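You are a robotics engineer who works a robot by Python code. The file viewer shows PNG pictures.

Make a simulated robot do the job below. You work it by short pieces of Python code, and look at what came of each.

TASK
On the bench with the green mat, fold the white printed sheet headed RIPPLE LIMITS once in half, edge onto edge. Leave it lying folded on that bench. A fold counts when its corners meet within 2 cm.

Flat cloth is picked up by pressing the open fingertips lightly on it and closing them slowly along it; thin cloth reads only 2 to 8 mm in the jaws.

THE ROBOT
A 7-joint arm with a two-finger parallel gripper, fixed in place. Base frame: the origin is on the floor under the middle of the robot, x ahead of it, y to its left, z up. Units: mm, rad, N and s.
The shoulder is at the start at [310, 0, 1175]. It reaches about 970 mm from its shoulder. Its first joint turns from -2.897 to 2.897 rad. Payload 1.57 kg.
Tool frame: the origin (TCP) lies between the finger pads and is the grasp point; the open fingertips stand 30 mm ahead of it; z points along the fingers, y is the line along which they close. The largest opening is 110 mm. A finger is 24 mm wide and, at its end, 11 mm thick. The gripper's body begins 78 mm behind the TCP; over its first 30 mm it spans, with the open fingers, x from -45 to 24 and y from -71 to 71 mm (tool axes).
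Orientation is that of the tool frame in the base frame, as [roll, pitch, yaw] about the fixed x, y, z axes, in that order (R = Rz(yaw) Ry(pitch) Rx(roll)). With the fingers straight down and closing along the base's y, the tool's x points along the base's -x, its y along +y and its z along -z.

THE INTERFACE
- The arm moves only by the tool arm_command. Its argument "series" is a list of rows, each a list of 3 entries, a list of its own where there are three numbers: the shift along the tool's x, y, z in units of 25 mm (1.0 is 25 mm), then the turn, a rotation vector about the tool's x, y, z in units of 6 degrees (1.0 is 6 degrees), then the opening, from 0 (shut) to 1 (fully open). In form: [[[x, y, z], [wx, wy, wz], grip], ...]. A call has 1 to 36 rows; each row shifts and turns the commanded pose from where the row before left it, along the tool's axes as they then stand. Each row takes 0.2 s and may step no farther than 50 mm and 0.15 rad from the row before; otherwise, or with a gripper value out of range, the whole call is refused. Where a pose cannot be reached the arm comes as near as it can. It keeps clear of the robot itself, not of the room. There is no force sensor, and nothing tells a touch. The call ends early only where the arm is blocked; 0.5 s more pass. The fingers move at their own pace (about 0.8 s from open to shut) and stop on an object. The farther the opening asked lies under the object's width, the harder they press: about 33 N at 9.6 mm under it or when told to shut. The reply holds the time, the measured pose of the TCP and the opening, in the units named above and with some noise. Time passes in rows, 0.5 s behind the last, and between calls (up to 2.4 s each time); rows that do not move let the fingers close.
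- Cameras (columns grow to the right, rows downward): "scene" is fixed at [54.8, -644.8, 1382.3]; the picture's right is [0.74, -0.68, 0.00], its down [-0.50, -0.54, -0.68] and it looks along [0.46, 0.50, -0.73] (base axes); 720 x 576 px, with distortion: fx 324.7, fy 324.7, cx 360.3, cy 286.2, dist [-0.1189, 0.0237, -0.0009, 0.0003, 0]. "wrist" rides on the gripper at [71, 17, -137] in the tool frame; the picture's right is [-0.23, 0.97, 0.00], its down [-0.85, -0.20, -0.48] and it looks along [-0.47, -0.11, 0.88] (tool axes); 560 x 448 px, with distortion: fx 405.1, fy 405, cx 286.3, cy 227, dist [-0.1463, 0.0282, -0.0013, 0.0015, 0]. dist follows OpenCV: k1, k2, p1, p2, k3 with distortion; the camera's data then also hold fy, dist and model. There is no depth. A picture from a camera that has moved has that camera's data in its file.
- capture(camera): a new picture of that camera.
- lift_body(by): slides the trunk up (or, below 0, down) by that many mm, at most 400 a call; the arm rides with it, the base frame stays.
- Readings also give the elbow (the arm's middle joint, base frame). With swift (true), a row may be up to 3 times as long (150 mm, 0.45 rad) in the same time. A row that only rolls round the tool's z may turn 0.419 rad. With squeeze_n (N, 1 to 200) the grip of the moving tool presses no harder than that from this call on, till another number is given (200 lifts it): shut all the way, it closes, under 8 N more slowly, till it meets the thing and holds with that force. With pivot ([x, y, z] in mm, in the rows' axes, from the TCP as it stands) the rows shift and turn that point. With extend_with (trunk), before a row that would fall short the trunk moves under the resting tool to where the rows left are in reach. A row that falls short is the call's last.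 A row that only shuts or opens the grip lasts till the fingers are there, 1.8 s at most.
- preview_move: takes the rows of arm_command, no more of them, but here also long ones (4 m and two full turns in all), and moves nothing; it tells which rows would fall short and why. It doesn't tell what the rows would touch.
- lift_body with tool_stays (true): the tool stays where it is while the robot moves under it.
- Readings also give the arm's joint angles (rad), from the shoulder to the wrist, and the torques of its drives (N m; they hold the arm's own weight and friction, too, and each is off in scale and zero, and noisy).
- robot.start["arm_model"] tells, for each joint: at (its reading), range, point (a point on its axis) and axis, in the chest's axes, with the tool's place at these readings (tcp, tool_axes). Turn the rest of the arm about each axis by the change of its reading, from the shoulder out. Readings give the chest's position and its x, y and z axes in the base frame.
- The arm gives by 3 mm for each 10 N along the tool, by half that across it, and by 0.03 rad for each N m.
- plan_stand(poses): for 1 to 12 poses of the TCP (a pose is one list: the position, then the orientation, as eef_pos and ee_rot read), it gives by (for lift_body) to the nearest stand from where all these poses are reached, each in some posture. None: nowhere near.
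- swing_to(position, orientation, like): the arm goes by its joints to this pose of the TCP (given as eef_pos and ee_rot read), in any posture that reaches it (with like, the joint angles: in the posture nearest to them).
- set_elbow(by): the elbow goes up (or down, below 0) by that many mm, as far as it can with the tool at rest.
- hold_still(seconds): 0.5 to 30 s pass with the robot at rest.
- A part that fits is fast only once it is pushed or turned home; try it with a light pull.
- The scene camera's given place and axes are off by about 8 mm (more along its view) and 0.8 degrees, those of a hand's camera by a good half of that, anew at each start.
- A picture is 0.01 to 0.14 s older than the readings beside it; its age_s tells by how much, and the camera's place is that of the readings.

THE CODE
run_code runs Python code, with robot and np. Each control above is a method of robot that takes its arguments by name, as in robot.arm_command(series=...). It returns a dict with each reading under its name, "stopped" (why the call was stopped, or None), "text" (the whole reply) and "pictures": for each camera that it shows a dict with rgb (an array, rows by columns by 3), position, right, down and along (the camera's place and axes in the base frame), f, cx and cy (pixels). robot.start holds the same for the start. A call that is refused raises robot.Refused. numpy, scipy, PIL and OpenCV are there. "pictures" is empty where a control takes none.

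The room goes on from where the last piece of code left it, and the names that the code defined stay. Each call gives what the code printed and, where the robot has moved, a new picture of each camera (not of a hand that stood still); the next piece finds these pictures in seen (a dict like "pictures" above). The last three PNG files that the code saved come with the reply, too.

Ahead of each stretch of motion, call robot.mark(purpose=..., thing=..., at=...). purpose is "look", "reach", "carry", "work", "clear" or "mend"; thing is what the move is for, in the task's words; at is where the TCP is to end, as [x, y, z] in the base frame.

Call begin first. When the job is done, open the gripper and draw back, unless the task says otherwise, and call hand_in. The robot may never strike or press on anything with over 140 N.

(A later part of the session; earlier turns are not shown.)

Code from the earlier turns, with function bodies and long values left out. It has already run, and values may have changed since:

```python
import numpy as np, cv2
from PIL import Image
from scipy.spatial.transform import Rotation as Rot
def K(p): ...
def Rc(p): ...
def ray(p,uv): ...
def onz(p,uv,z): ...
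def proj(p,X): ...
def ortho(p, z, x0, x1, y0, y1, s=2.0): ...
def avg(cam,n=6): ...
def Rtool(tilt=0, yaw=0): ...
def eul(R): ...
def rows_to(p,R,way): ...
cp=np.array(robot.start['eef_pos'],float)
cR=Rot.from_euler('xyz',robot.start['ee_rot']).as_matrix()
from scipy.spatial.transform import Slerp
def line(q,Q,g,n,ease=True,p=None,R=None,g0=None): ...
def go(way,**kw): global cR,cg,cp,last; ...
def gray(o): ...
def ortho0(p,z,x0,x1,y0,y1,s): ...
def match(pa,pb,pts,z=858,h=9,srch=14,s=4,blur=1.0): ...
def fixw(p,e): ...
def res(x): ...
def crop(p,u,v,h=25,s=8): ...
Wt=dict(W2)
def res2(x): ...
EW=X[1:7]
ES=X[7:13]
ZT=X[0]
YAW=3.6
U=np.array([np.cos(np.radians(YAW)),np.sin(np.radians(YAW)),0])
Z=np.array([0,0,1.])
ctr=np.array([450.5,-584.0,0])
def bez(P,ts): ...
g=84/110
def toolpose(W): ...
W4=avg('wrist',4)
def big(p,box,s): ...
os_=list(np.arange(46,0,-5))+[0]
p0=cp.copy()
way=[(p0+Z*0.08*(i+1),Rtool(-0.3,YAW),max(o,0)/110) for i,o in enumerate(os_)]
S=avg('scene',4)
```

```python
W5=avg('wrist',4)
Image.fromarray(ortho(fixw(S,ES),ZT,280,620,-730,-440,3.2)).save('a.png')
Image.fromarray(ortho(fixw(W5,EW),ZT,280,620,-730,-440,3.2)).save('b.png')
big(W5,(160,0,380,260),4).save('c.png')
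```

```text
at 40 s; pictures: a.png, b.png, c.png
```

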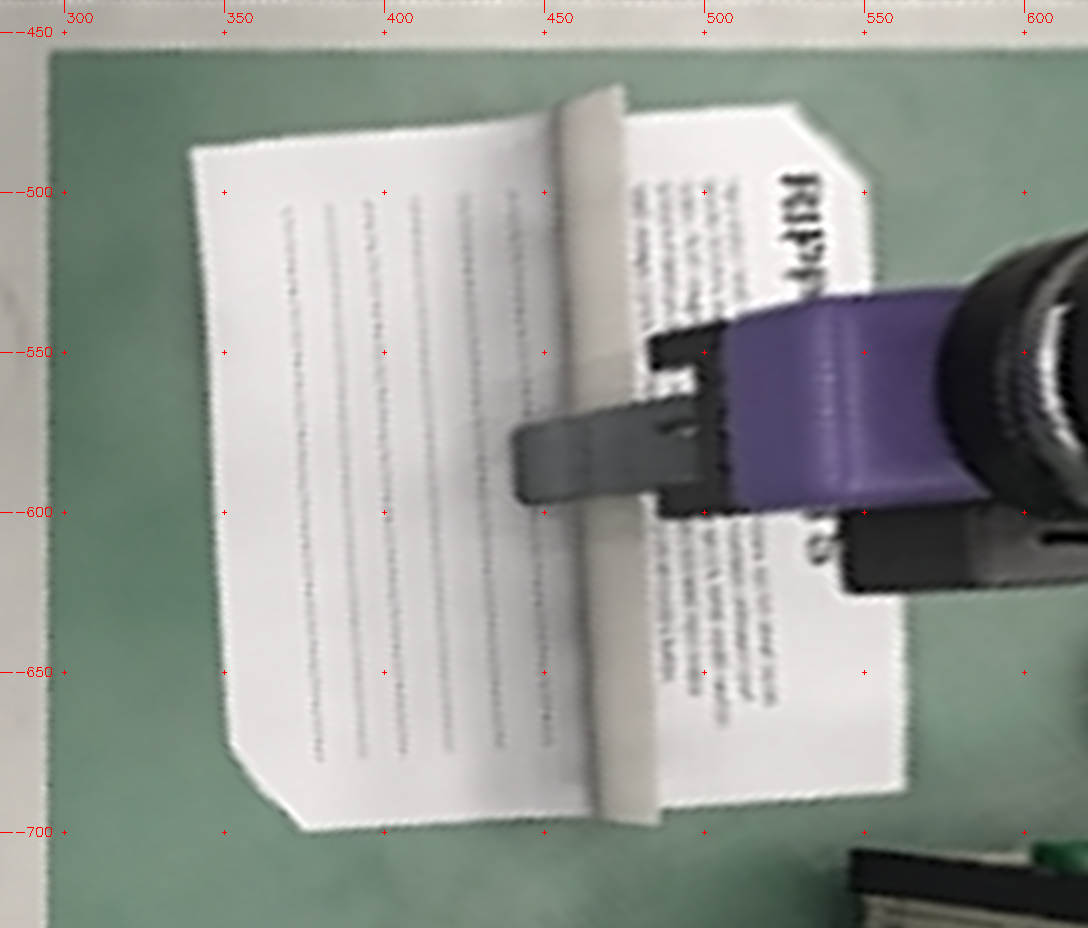

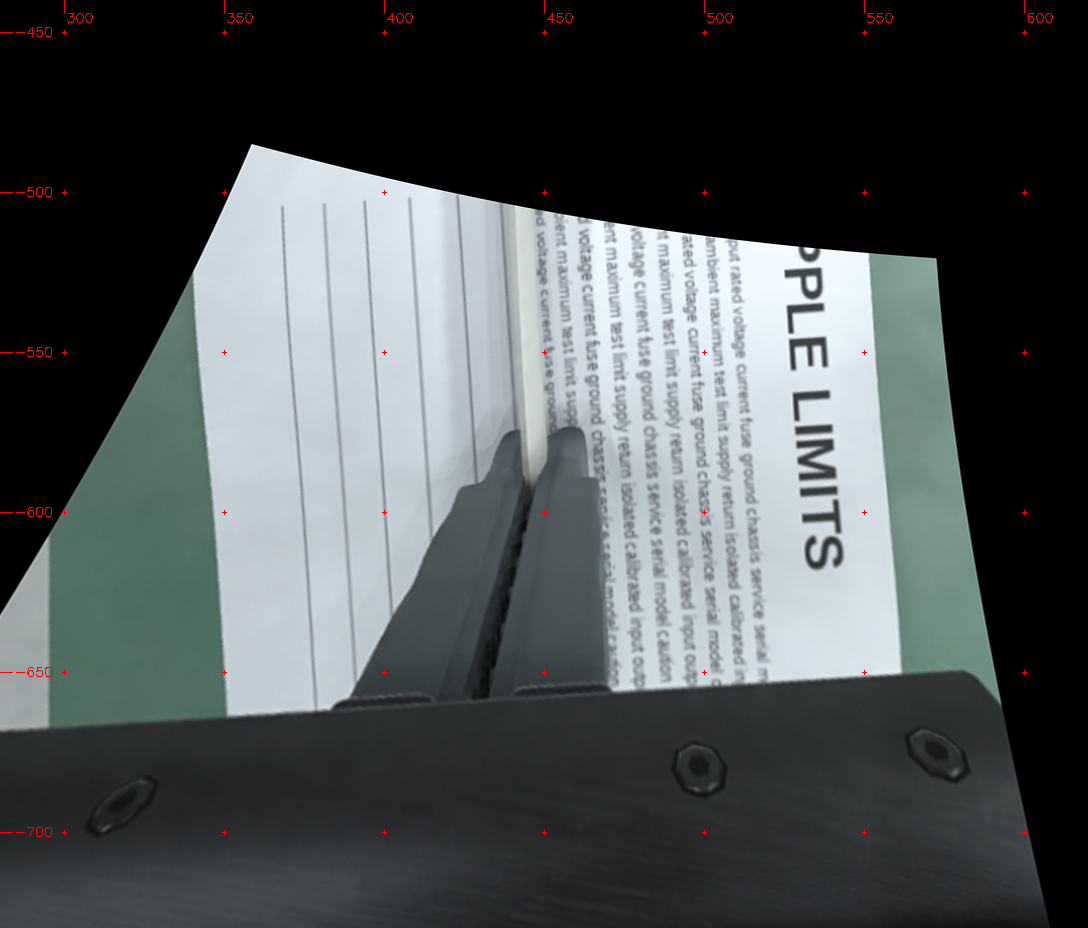

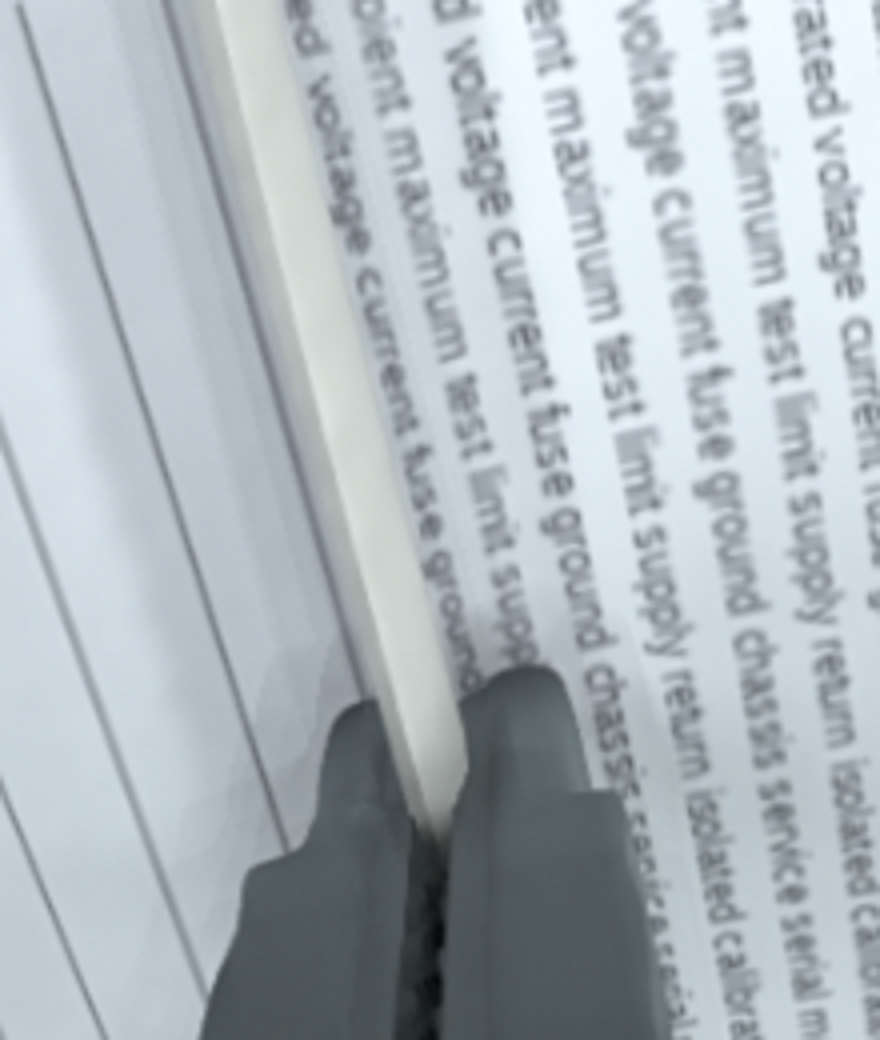

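```python
top=ctr+55*U+988*Z
robot.mark(purpose='work',thing='fold the RIPPLE LIMITS sheet: lift its centre line',at=top.tolist())
ts=[0.5*t+0.5*(0.5-0.5*np.cos(np.pi*t)) for t in np.linspace(0,1,13)[1:]]
pts=bez([cp,ctr+940*Z,ctr+25*U+985*Z,top],ts)
r=go([(p,Rtool(0,YAW),0) for p in pts])
S=avg('scene',4); big(S,(380,220,620,450),5).save('a.png')
```

```text
stopped None cmd [ 505.4 -580.5  988. ] meas [505.5, -580.9, 987.5] rot err [ 0.3  -0.19  0.08] open 2.0
 q [0.632, 1.59, 1.473, 1.328, -1.564, -1.676, -0.452] tau [0.51, 24.08, -8.04, 0.07, -0.03, 0.13, -0.08] elbow [595.7, -254.2, 1199.2] chest [310.4, -1.4, 1186.9]
at 43 s; pictures: scene, wrist, a.png
```

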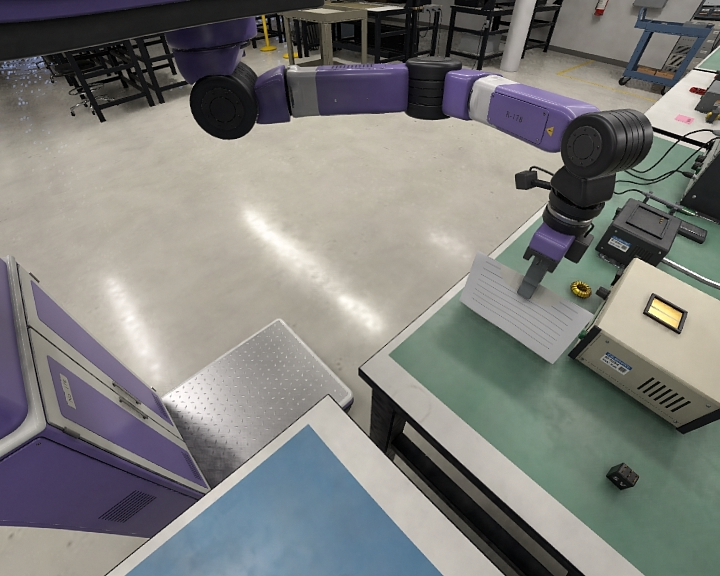

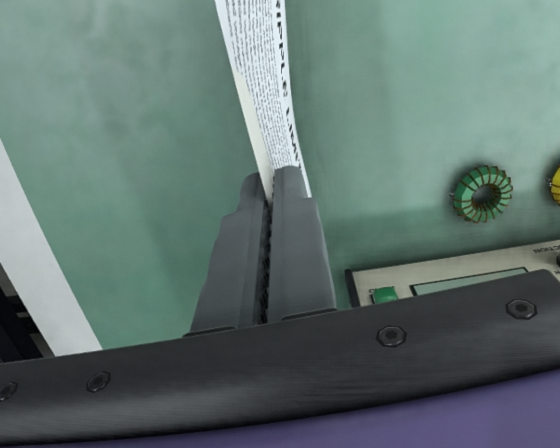

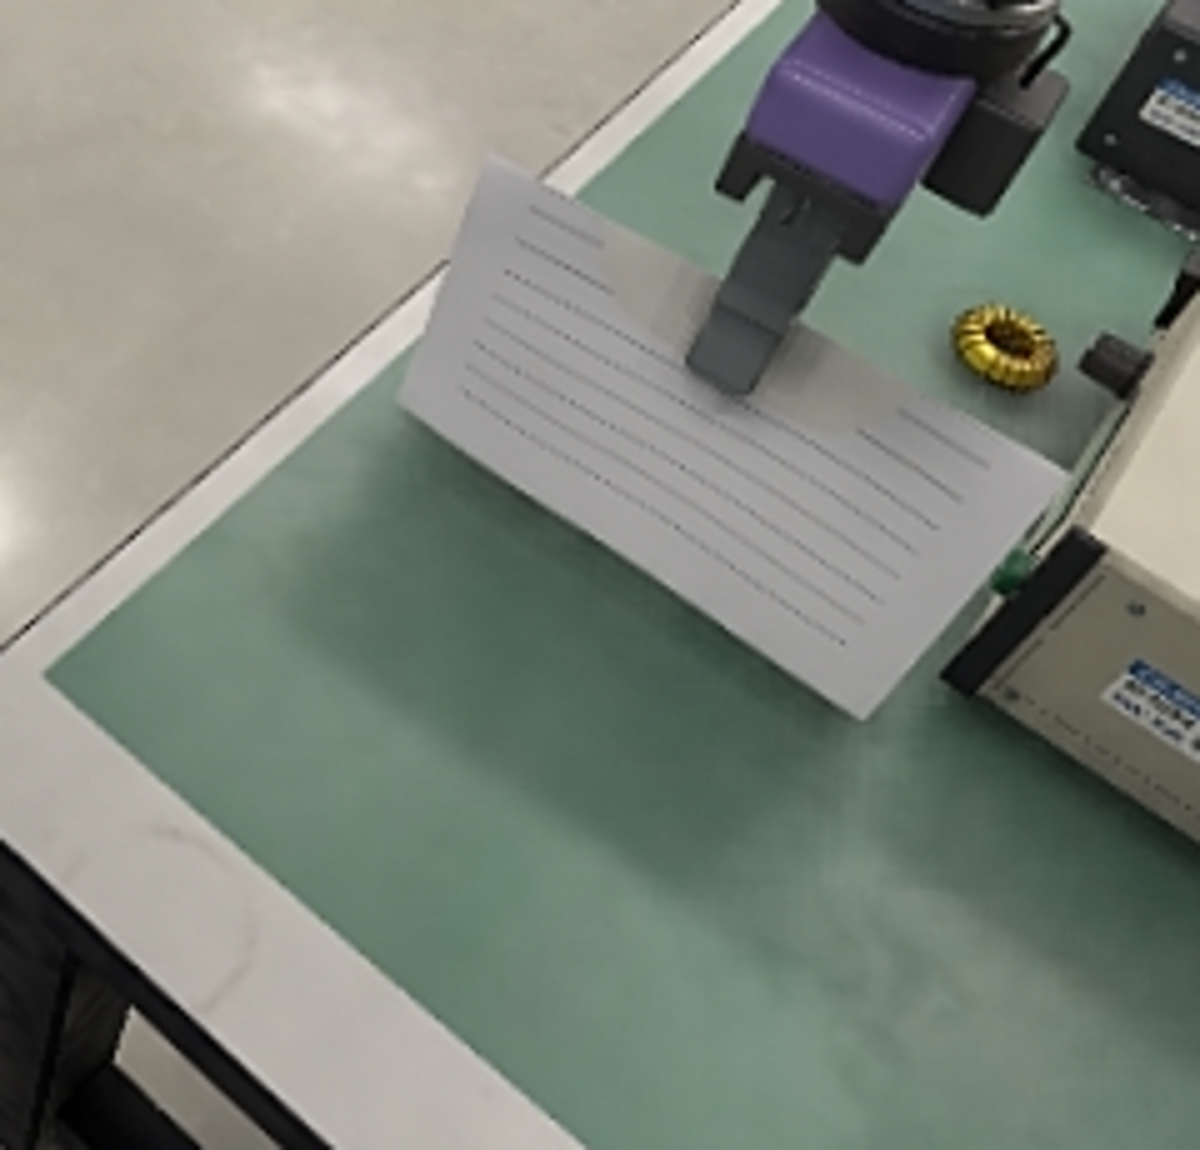

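```python
T0=cp+30*cR[:,2]
prof=[(3,115,3),(9,110,8),(19,104,14),(33,98,20),(49,91,26),(65,82,31),(80,72,36),(93,61,40),(104,50,43.5),(113,40,46),(120,31,48),(125,24,49.5),(128,20,50)]
way=[]
for d,h,t in prof:
    R=Rtool(t,YAW); T=T0-d*U; T[2]=ZT+h
    way.append((T-30*R[:,2],R,0))
print(way[-1][0])
pv=robot.preview_move(series=rows_to(cp,cR,way))['text']; print(pv)
if pv.startswith('every row'):
    robot.mark(purpose='work',thing='lay the folded RIPPLE LIMITS sheet on the green mat',at=way[-1][0].tolist())
    r=go(way)
    S=avg('scene',4); big(S,(360,220,600,450),5).save('a.png')
```

```text
[ 354.70806394 -590.02671778  879.44904708]
every row is in reach
stopped None cmd [ 354.7 -590.   879.4] meas [354.4, -591.1, 879.9] rot err [-0.05 -0.17  0.19] open 2.0
 q [1.29, 1.585, 2.044, 1.21, -1.274, -1.869, -0.984] tau [0.51, 24.73, -5.42, -2.11, 0.52, -0.66, -0.09] elbow [383.9, -376.0, 1172.9] chest [310.1, -1.5, 1183.6]
at 46 s; pictures: scene, wrist, a.png
```

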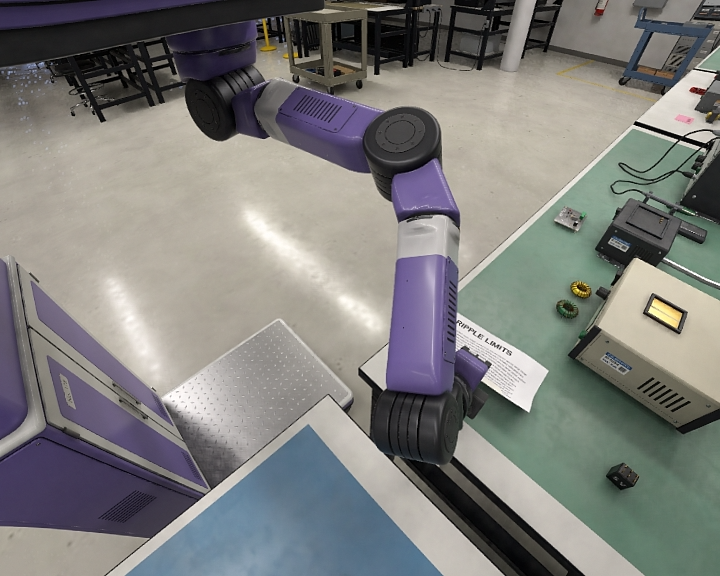

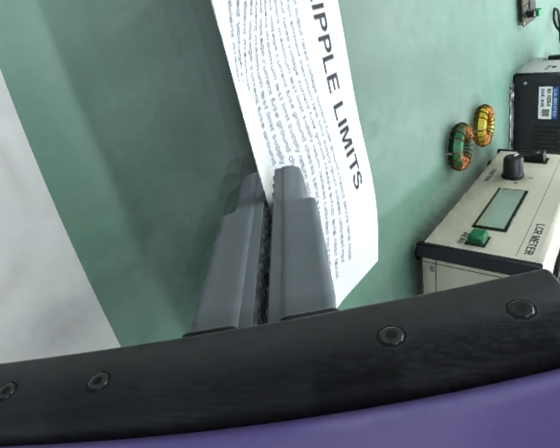

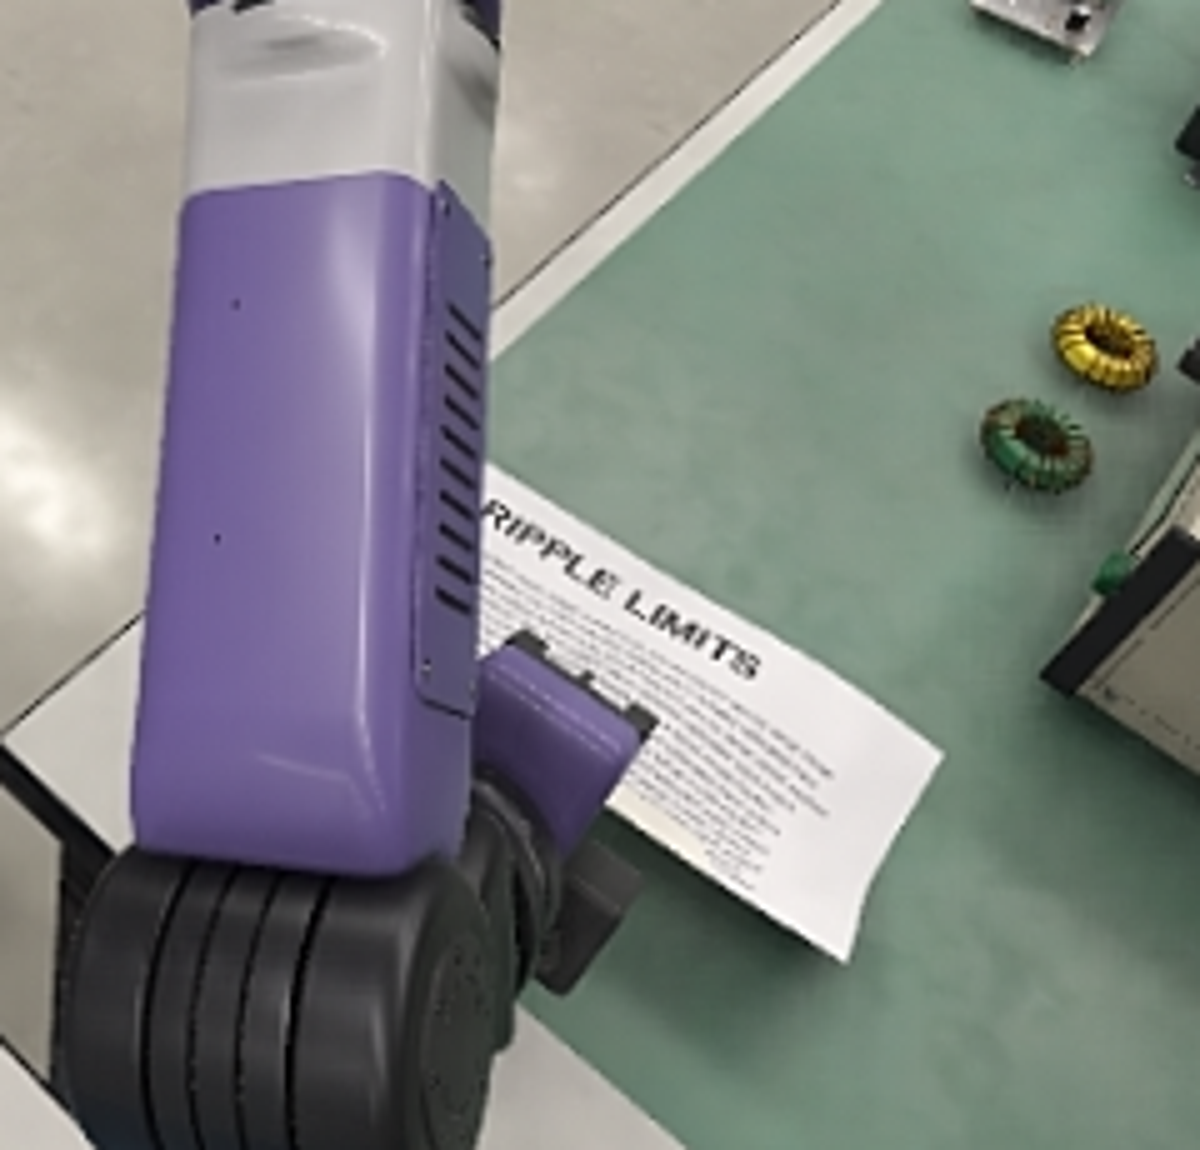

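```python
p0=cp.copy(); R=cR.copy()
way=[(p0,R,18/110)]
for d,h,o in [(4,1,18),(11,3.5,22),(21,7.5,26),(33,13,32),(45,21,40),(55,32,50),(60,45,60)]:
    way.append((p0-d*U+h*Z,R,o/110))
pv=robot.preview_move(series=rows_to(cp,cR,way))['text']; print(pv)
if pv.startswith('every row'):
    robot.mark(purpose='clear',thing='folded RIPPLE LIMITS sheet',at=way[-1][0].tolist())
    r=go(way)
    S=avg('scene',4); big(S,(360,220,600,450),5).save('a.png')
```

```text
every row is in reach
stopped None cmd [ 294.8 -593.8  924.4] meas [294.6, -594.2, 923.4] rot err [ 0.29 -0.03  0.08] open 60.1
 q [1.421, 1.616, 2.046, 1.119, -1.36, -1.908, -0.983] tau [0.44, 25.63, -5.33, -2.35, 0.39, -0.82, -0.08] elbow [332.2, -383.7, 1203.7] chest [310.2, -0.1, 1203.6]
at 49 s; pictures: scene, wrist, a.png
```

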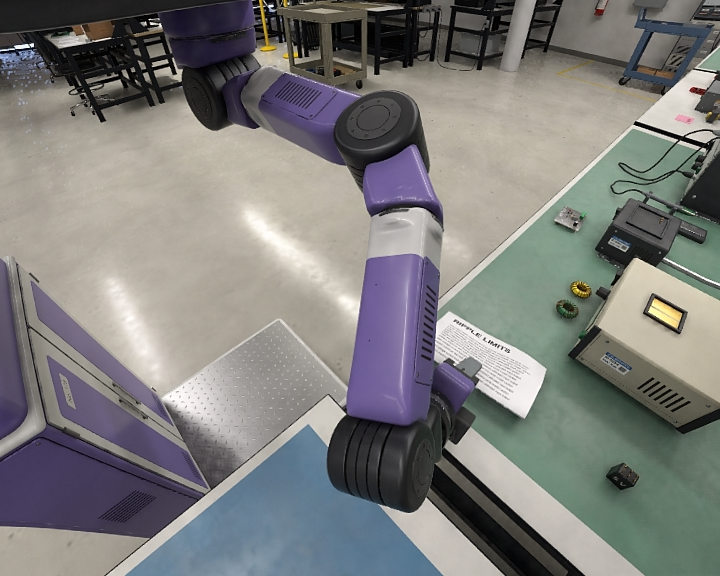

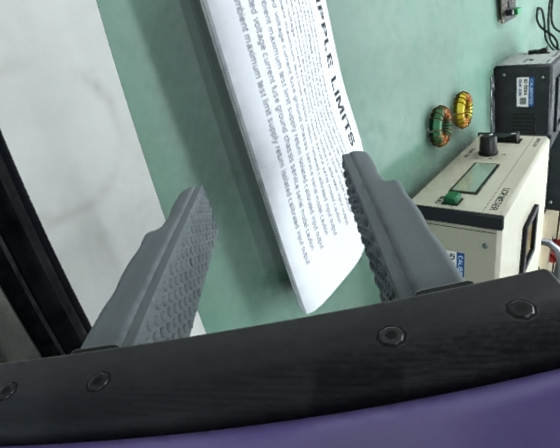

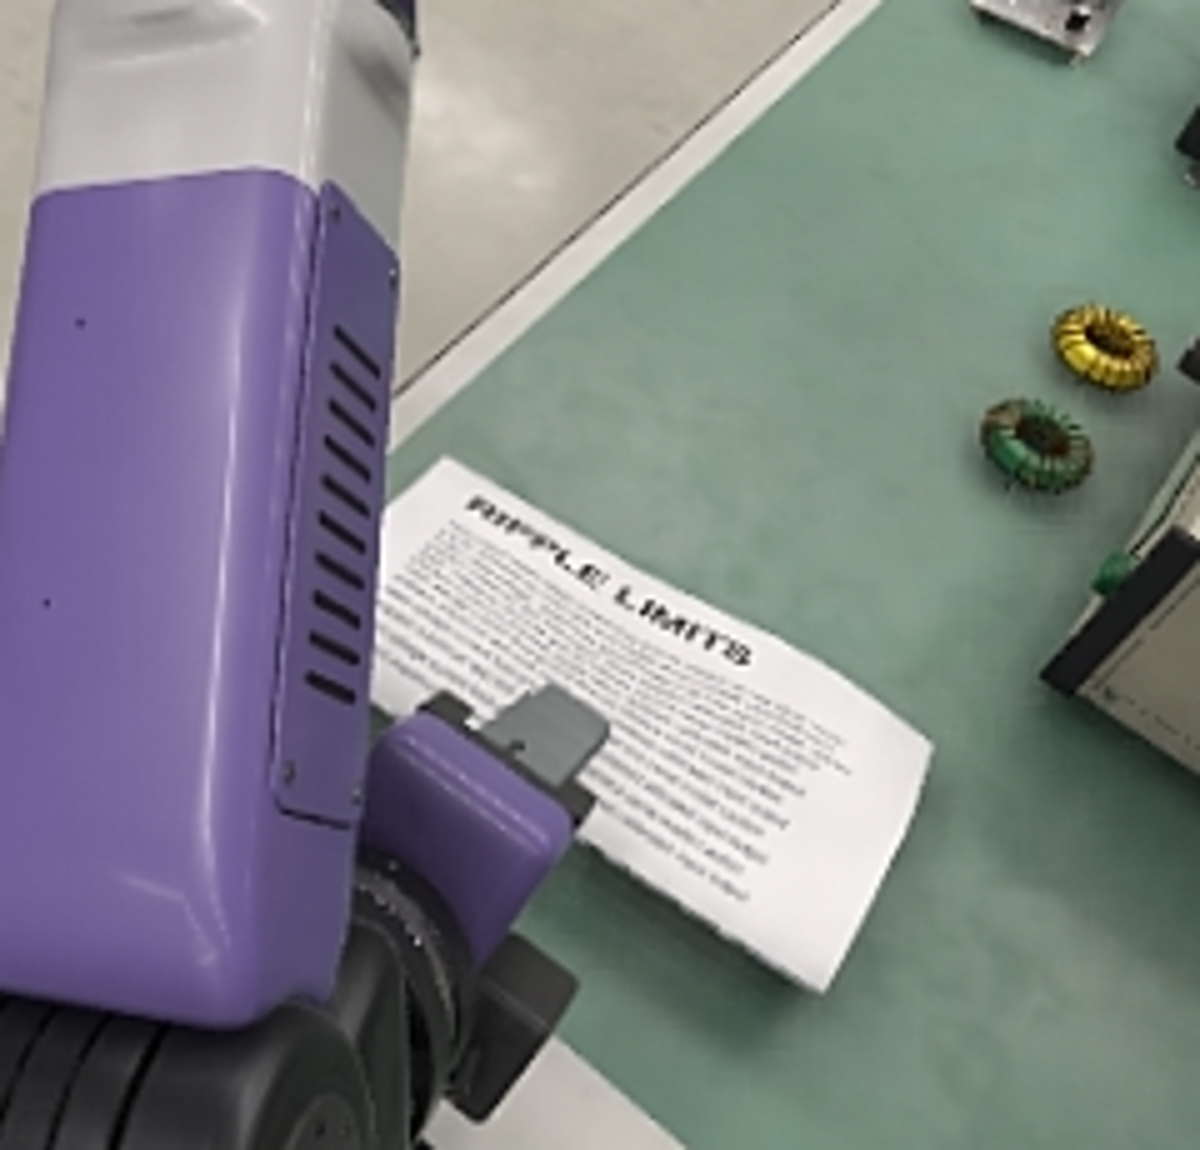

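```python
Rend=Rot.from_euler('x',-22,degrees=True).as_matrix()@Rtool(0,YAW)
print(Rend[:,2])
pend=np.array([400,-395,975.])
n=11
ts=[0.5*t+0.5*(0.5-0.5*np.cos(np.pi*t)) for t in np.linspace(0,1,n+1)[1:]]
pts=bez([cp,cp+np.array([0,15,60]),np.array([350,-480,990]),pend],ts)
sl=Slerp([0,1],Rot.from_matrix([cR,Rend]))
way=[(p,sl(min(t,1)).as_matrix(),1.0) for p,t in zip(pts,ts)]
pv=robot.preview_move(series=rows_to(cp,cR,way))['text']; print(pv)
if pv.startswith('every row'):
    robot.mark(purpose='clear',thing='folded RIPPLE LIMITS sheet',at=pend.tolist())
    r=go(way)
    S=avg('scene',5); W6=avg('wrist',5)
    big(S,(390,270,590,450),6).save('a.png'); big(W6,(130,40,430,330),4).save('b.png')
```

```text
[ 0.         -0.37460659 -0.92718385]
every row is in reach
stopped None cmd [ 400. -395.  975.] meas [400.2, -395.5, 975.4] rot err [ 0.03 -0.31  0.32] open 109.9
 q [0.194, 1.724, 1.621, 2.456, -1.274, -1.253, -1.22] tau [0.26, 15.21, -6.67, -1.14, 0.42, 0.42, -0.02] elbow [678.0, -110.5, 1247.4] chest [309.9, -0.5, 1192.1]
at 52 s; pictures: scene, wrist, a.png, b.png
```

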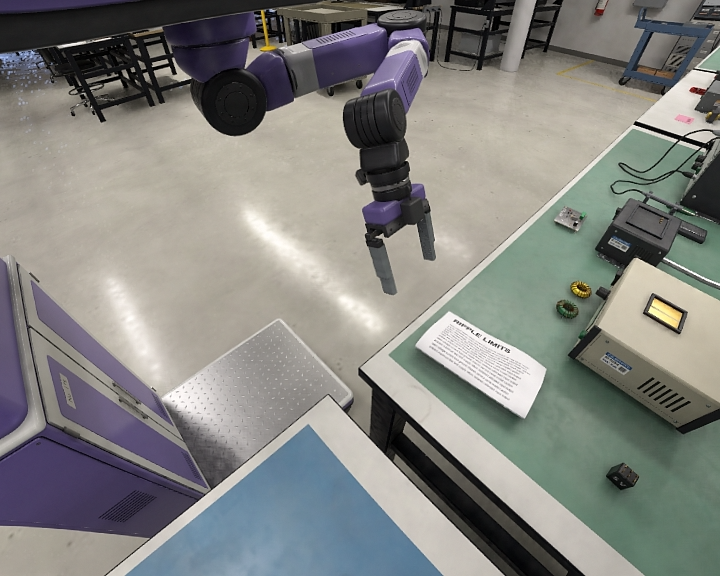

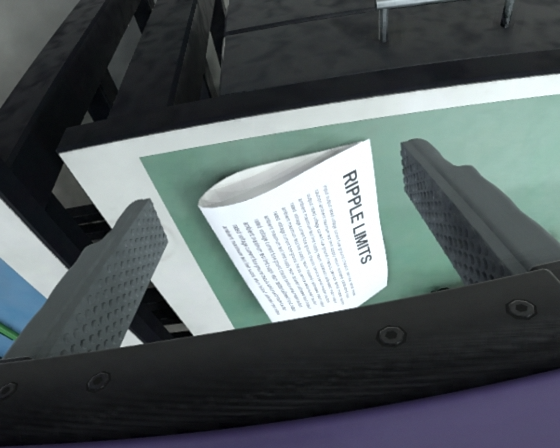

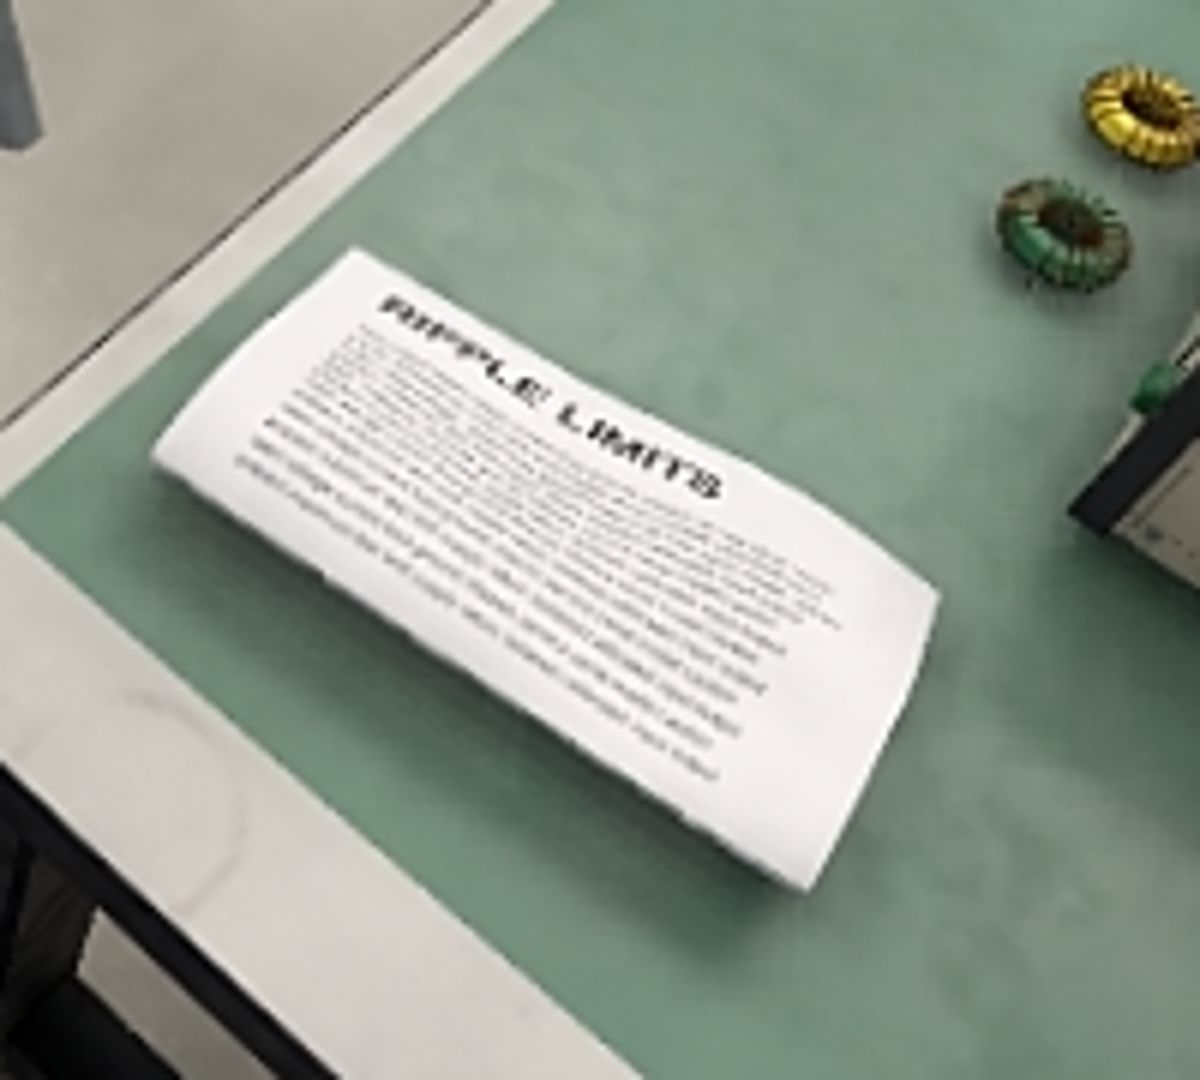

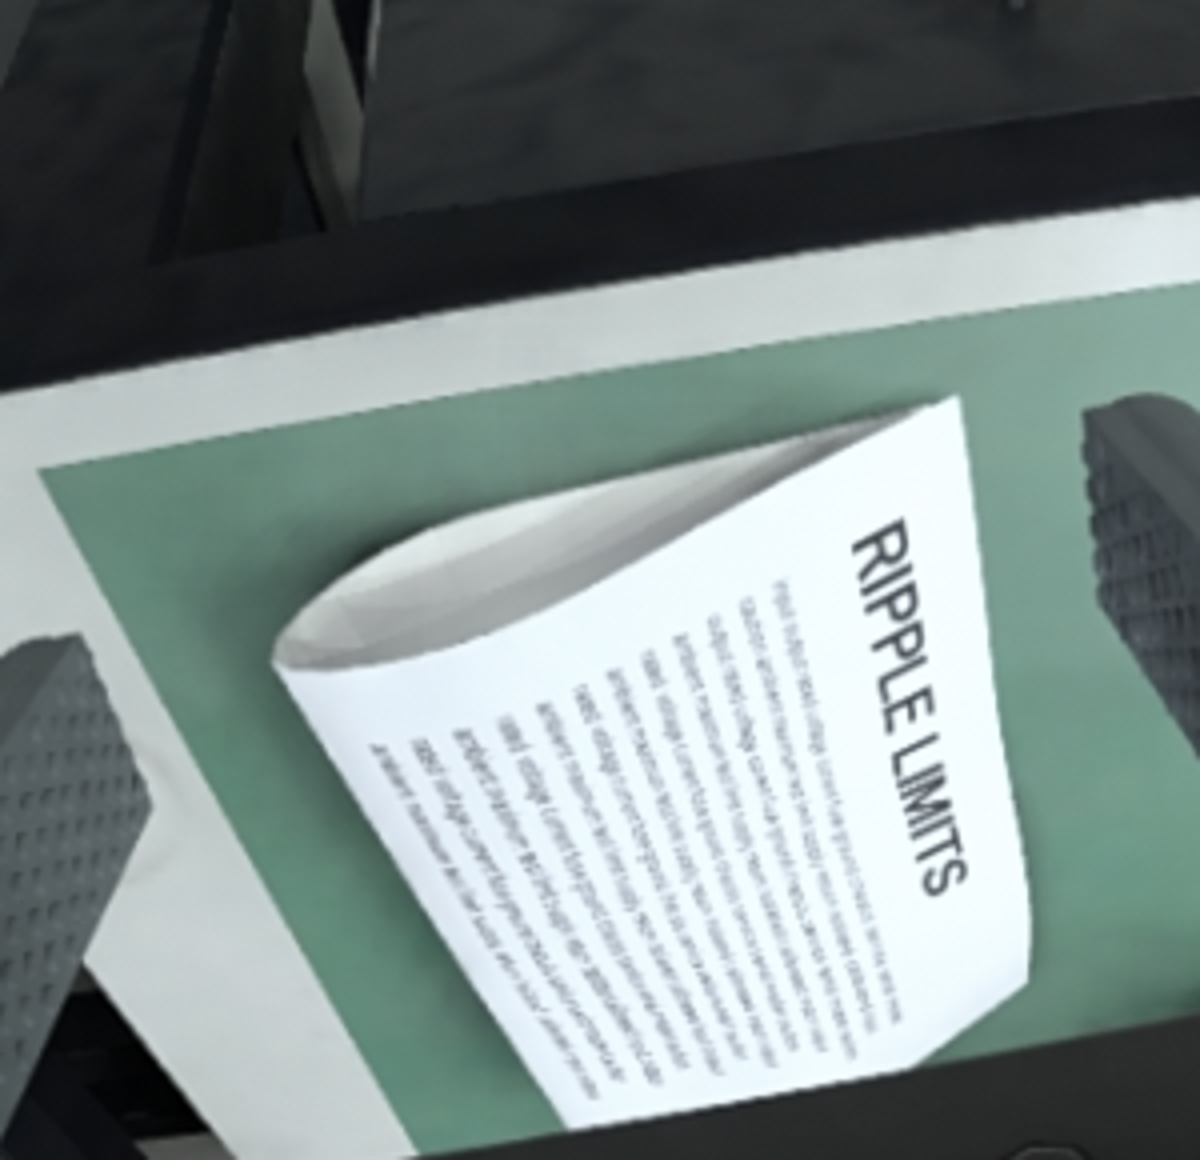

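```python
w=fixw(W6,EW); s=fixw(S,ES)
def tri(pa,ua,pb,ub):
    da=ray(pa,[ua])[0]; db=ray(pb,[ub])[0]; oa=np.array(pa['position']); ob=np.array(pb['position'])
    t=np.linalg.lstsq(np.c_[da,-db],ob-oa,rcond=None)[0]; A=oa+t[0]*da; B=ob+t[1]*db
    return ((A+B)/2).round(1),np.linalg.norm(A-B).round(1)
wb=lambda x,y:(130+(x+.5)/4-.5,40+(y+.5)/4-.5); sb=lambda x,y:(390+(x+.5)/6-.5,270+(y+.5)/6-.5)
print('near top corner',tri(w,wb(959,395),s,sb(353,245)))
print('far top corner',tri(w,wb(1029,982),s,sb(940,595)))
print('near apex',tri(w,wb(272,662),s,sb(150,458)))
print('mat corner',tri(w,wb(37,468),s,sb(-8,505)))
c0=tri(w,wb(959,395),s,sb(353,245))[0]
V=np.cross(Z,U)
def onplane(p,uv,c,n):
    d=ray(p,uv); o=np.array(p['position']); return o+d*(((c-o)@n)/(d@n))[:,None]
topL=[(272,662),(320,672),(380,668),(450,648),(530,616),(620,572),(720,520),(820,465),(900,423),(959,395)]
botL=[(272,662),(295,618),(350,570),(420,530),(500,504),(600,480),(700,456),(800,431),(880,412),(925,403)]
for L in (topL,botL):
    P=onplane(w,[wb(*a) for a in L],c0,V); print(np.c_[(P-c0)@U,P[:,2]-ZT].round(1).tolist(),'len',np.linalg.norm(np.diff(P,axis=0),axis=1).sum().round(1))
im=W6['rgb'][125:185,315:390].astype(float); im=np.clip((im-90)*1.55,0,255).astype('u1')
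Image.fromarray(im).resize((1200,960),Image.BICUBIC).save('a.png')
Image.fromarray(ortho(s,ZT+2,280,620,-730,-440,3.2)).save('b.png')
Image.fromarray(ortho(w,ZT+2,280,620,-730,-440,3.2)).save('c.png')
```

```text
near top corner (array([ 463.1, -472.3,  841.1]), np.float64(0.3))
far top corner (array([ 486.5, -688.1,  840.7]), np.float64(0.3))
near apex (array([ 331.7, -487.2,  866.8]), np.float64(0.3))
mat corner (array([ 296. , -454.9,  840.8]), np.float64(1.9))
[[-128.8, 33.5], [-119.6, 38.3], [-108.5, 40.3], [-95.9, 38.9], [-81.6, 35.1], [-65.2, 28.9], [-46.7, 21.0], [-27.5, 12.1], [-11.8, 5.2], [-0.1, 0.8]] len 137.7
[[-128.8, 33.5], [-125.1, 23.6], [-115.0, 14.1], [-101.7, 7.3], [-86.3, 4.9], [-67.2, 4.0], [-48.4, 3.1], [-29.7, 1.9], [-14.7, 1.1], [-6.4, 1.1]] len 135.0
at 52 s; pictures: a.png, b.png, c.png
```

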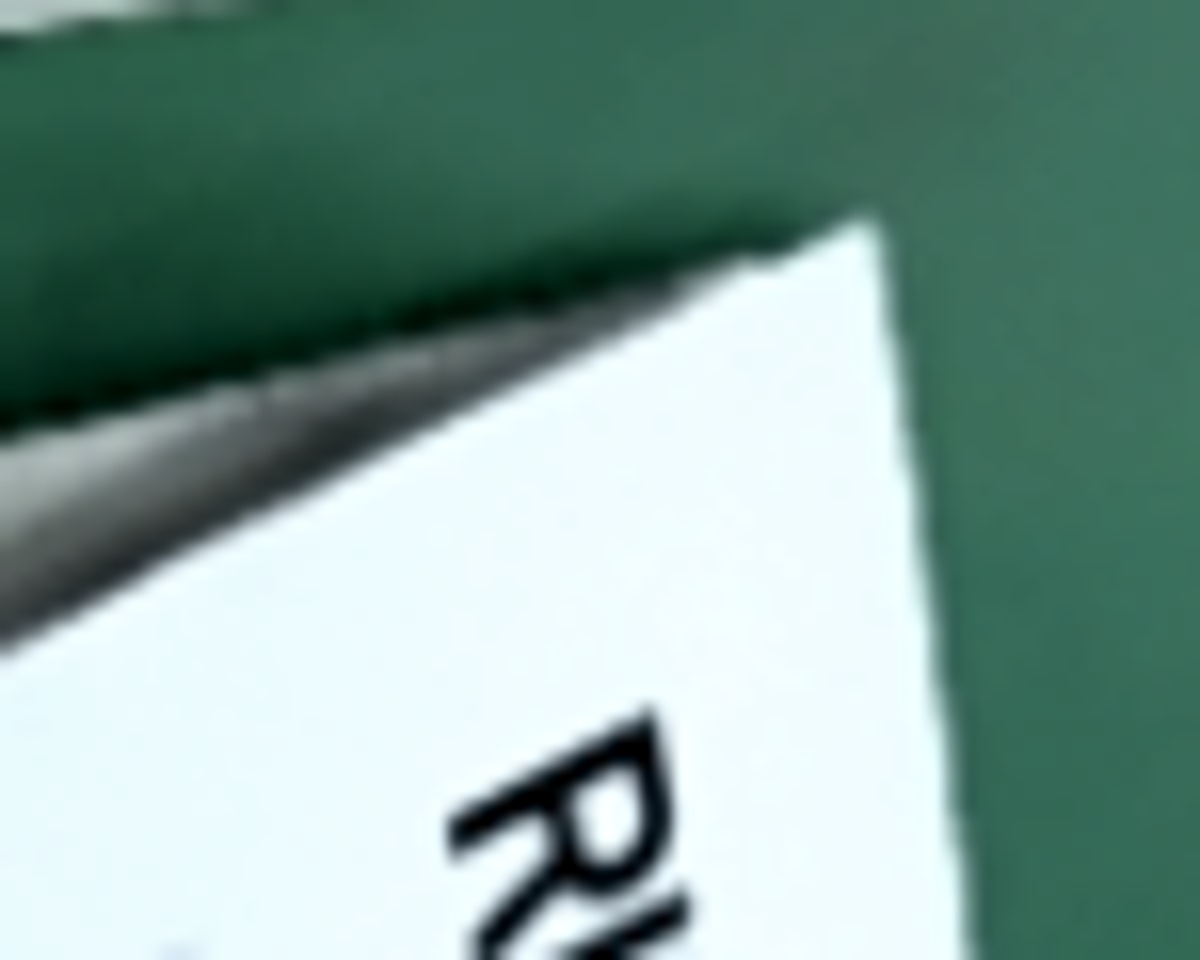

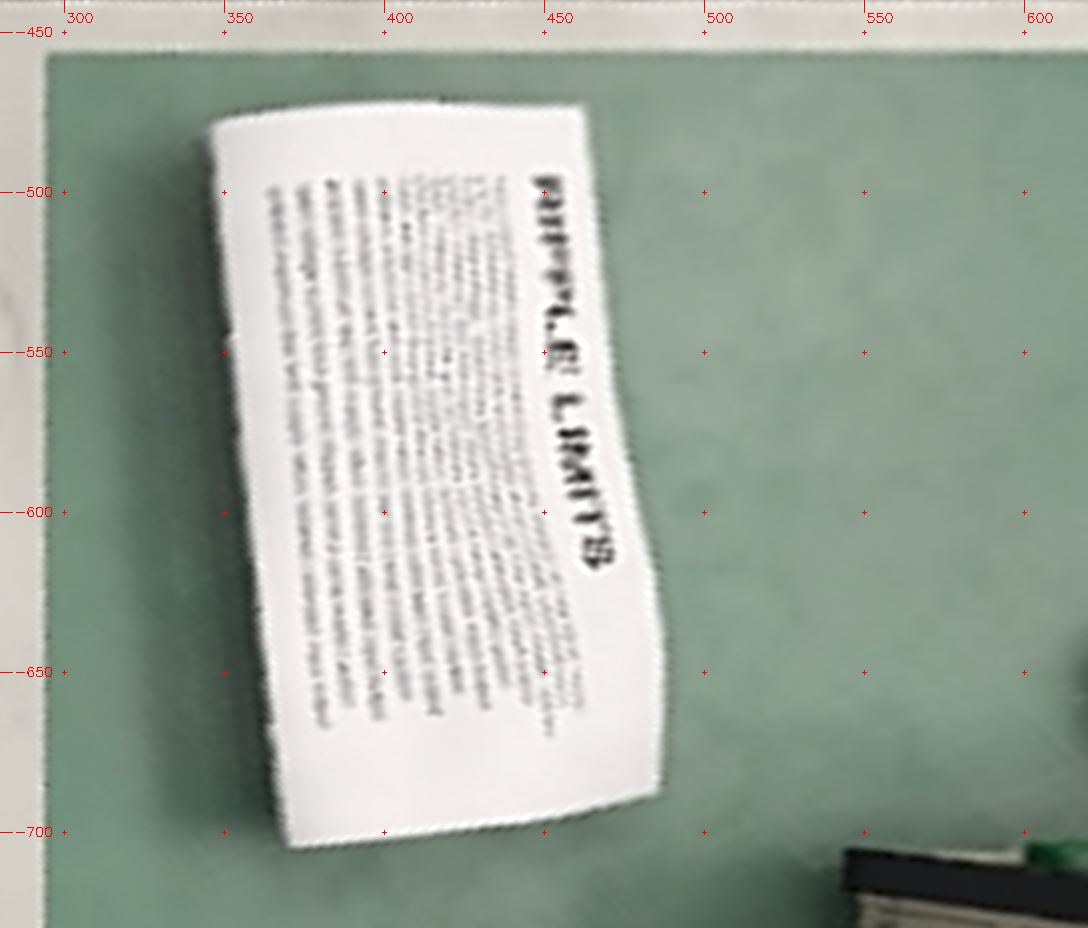

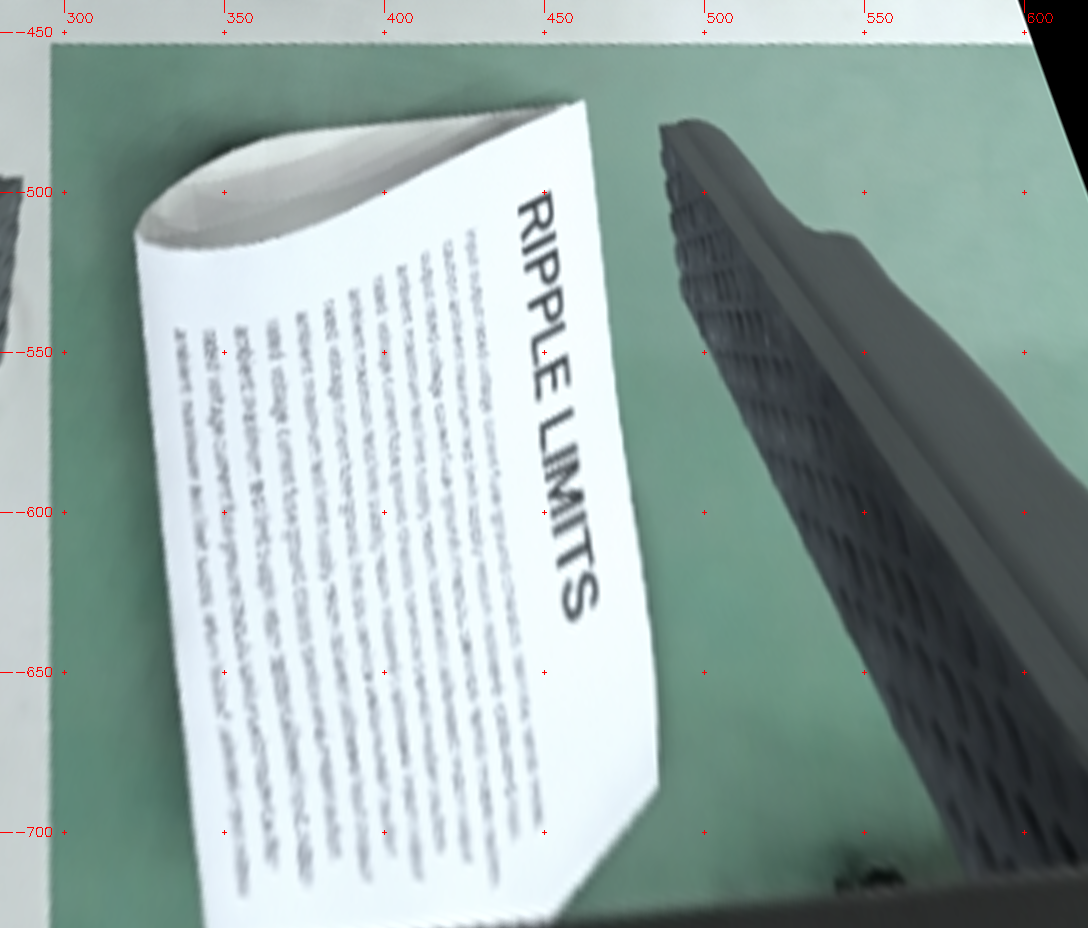

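```python
Y2=5.8
U2=np.array([np.cos(np.radians(Y2)),np.sin(np.radians(Y2)),0])
pf=np.array([342.6,-594.5,0])+13*U2
Rp=Rtool(0,Y2-90); print(Rp.round(2))
n=14
ts=[0.6*t+0.4*(0.5-0.5*np.cos(np.pi*t)) for t in np.linspace(0,1,n+1)[1:]]
pts=bez([cp,np.array([385,-480,985]),pf+975*Z,pf+918*Z],ts)
sl=Slerp([0,1],Rot.from_matrix([cR,Rp]))
way=[(p,sl(min(t,1)).as_matrix(),1.0) for p,t in zip(pts,ts)]
way+=[(pf+z*Z,Rp,1.0) for z in (907,897,888,881,876,872.5,870.5,869.7)]
pv=robot.preview_move(series=rows_to(cp,cR,way))['text']; print(pv)
if pv.startswith('every row'):
    robot.mark(purpose='work',thing='crease the fold of the RIPPLE LIMITS sheet',at=way[-1][0].tolist())
    r=go(way)
    S=avg('scene',4); big(S,(390,270,590,450),6).save('a.png')
```

```text
[[ 0.99  0.1   0.  ]
 [ 0.1  -0.99  0.  ]
 [ 0.    0.   -1.  ]]
every row is in reach
stopped None cmd [ 355.5 -593.2  869.7] meas [355.3, -593.9, 870.1] rot err [-0.01 -0.29 -0.13] open 109.9
 q [0.85, 1.585, 1.77, 1.408, -1.614, -1.381, 0.787] tau [0.09, 20.04, -5.77, -1.45, 0.33, 0.12, -0.03] elbow [534.5, -311.1, 1178.4] chest [310.3, 0.3, 1180.0]
at 57 s; pictures: scene, wrist, a.png
```

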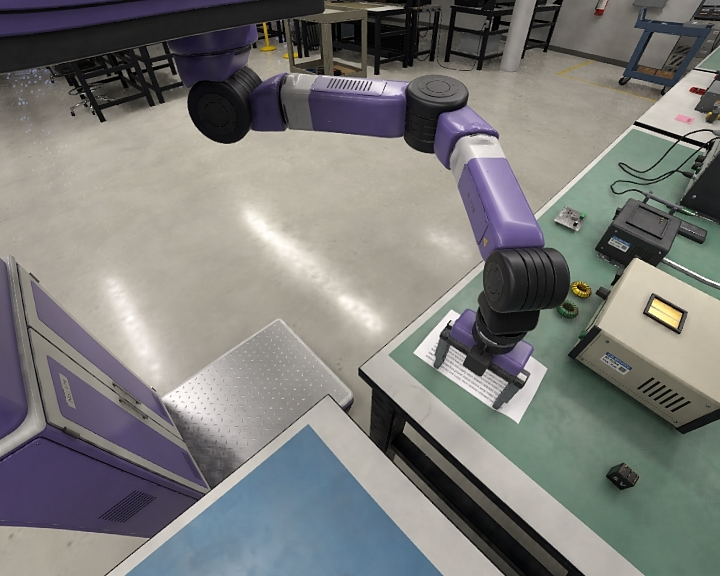

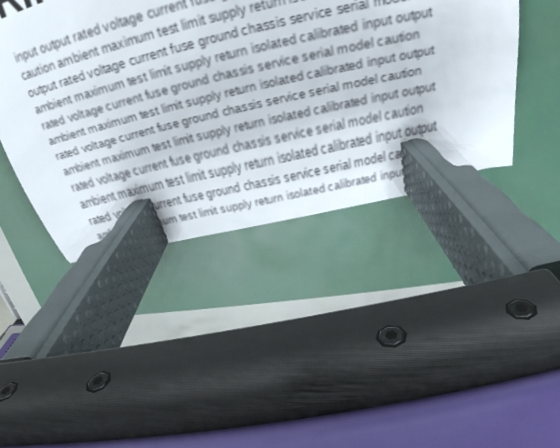

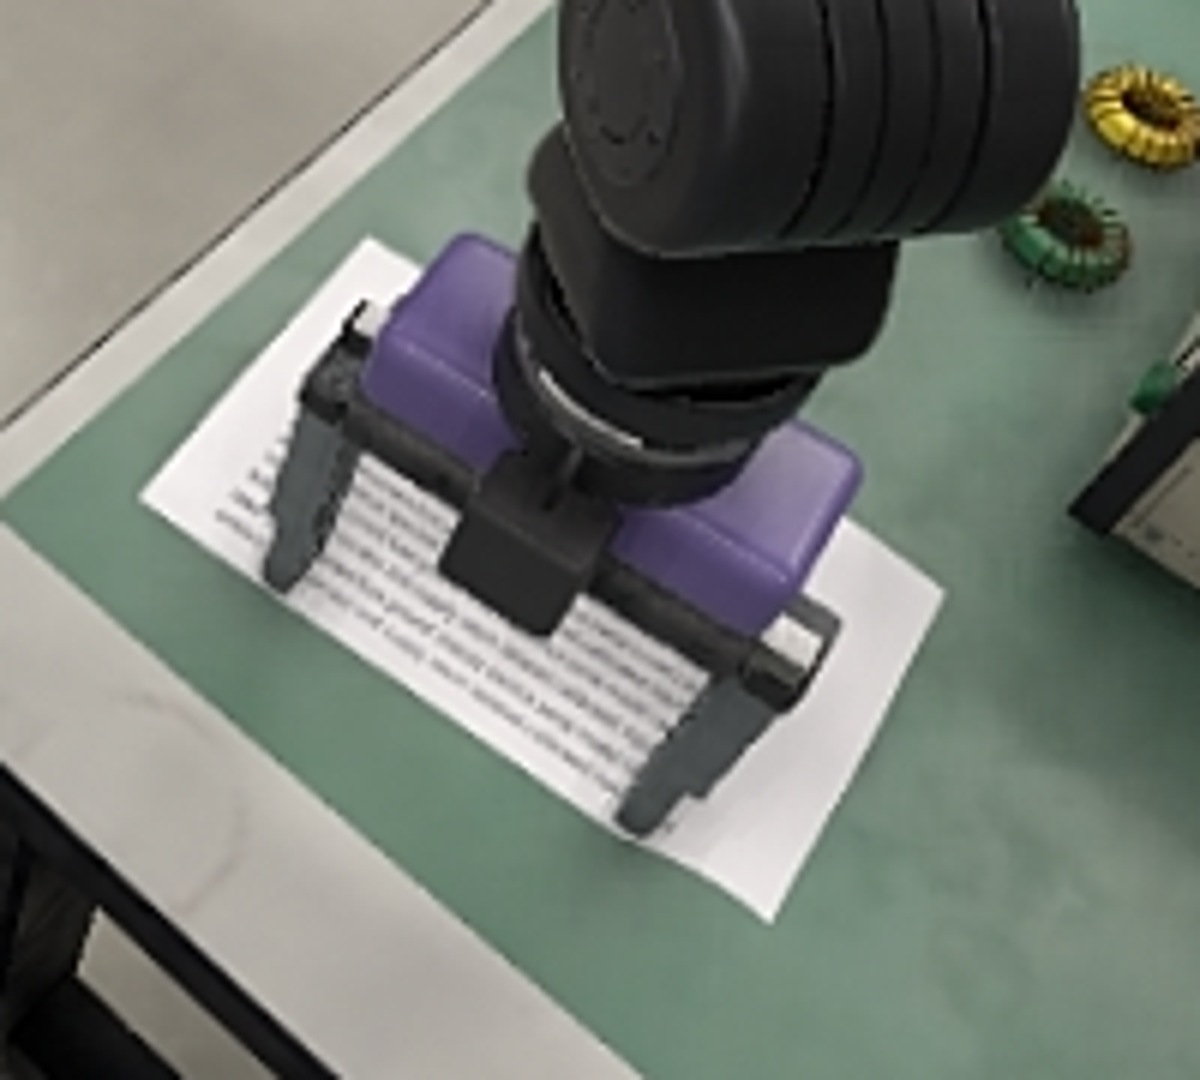

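```python
def lookway(pl,al):
    Rl=Rot.from_euler('x',-al,degrees=True).as_matrix()@Rtool(0,Y2-180)
    way=[(pf+z*Z,Rp,1.0) for z in (872,877,885,895,906,917)]
    n=13
    ts=[0.7*t+0.3*(0.5-0.5*np.cos(np.pi*t)) for t in np.linspace(0,1,n+1)[1:]]
    pts=bez([pf+917*Z,pf+965*Z,np.array([pl[0]-25,pl[1]+30,955]),pl],ts)
    sl=Slerp([0,1],Rot.from_matrix([Rp,Rl]))
    return way+[(p,sl(min(t,1)).as_matrix(),1.0) for p,t in zip(pts,ts)],Rl
for pl,al in (((440,-745,912),12),((440,-735,912),12),((440,-725,912),12)):
    way,Rl=lookway(np.array(pl,float),al)
    cam=np.array(pl)+Rl@np.array([71,17,-137])
    print(pl,al,cam.round(0),robot.preview_move(series=rows_to(cp,cR,way))['text'])
    Wp=dict(Wt); Wp['position']=cam
    for k in ('right','down','along'): Wp[k]=Rl@Wt[k]
    print(proj(Wp,[[487,-688,841],[450,-692,841],[350,-702,841],[480,-640,845]]).round(0).tolist())
```

```text
(440, -745, 912) 12 [ 430. -787. 1061.] every row is in reach
[[223.0, 290.0], [283.0, 277.0], [451.0, 243.0], [246.0, 359.0]]
(440, -735, 912) 12 [ 430. -777. 1061.] every row is in reach
[[220.0, 274.0], [281.0, 262.0], [451.0, 226.0], [243.0, 346.0]]
(440, -725, 912) 12 [ 430. -767. 1061.] every row is in reach
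[[217.0, 259.0], [278.0, 246.0], [451.0, 210.0], [241.0, 332.0]]
at 57 s; pictures: scene, wrist
```

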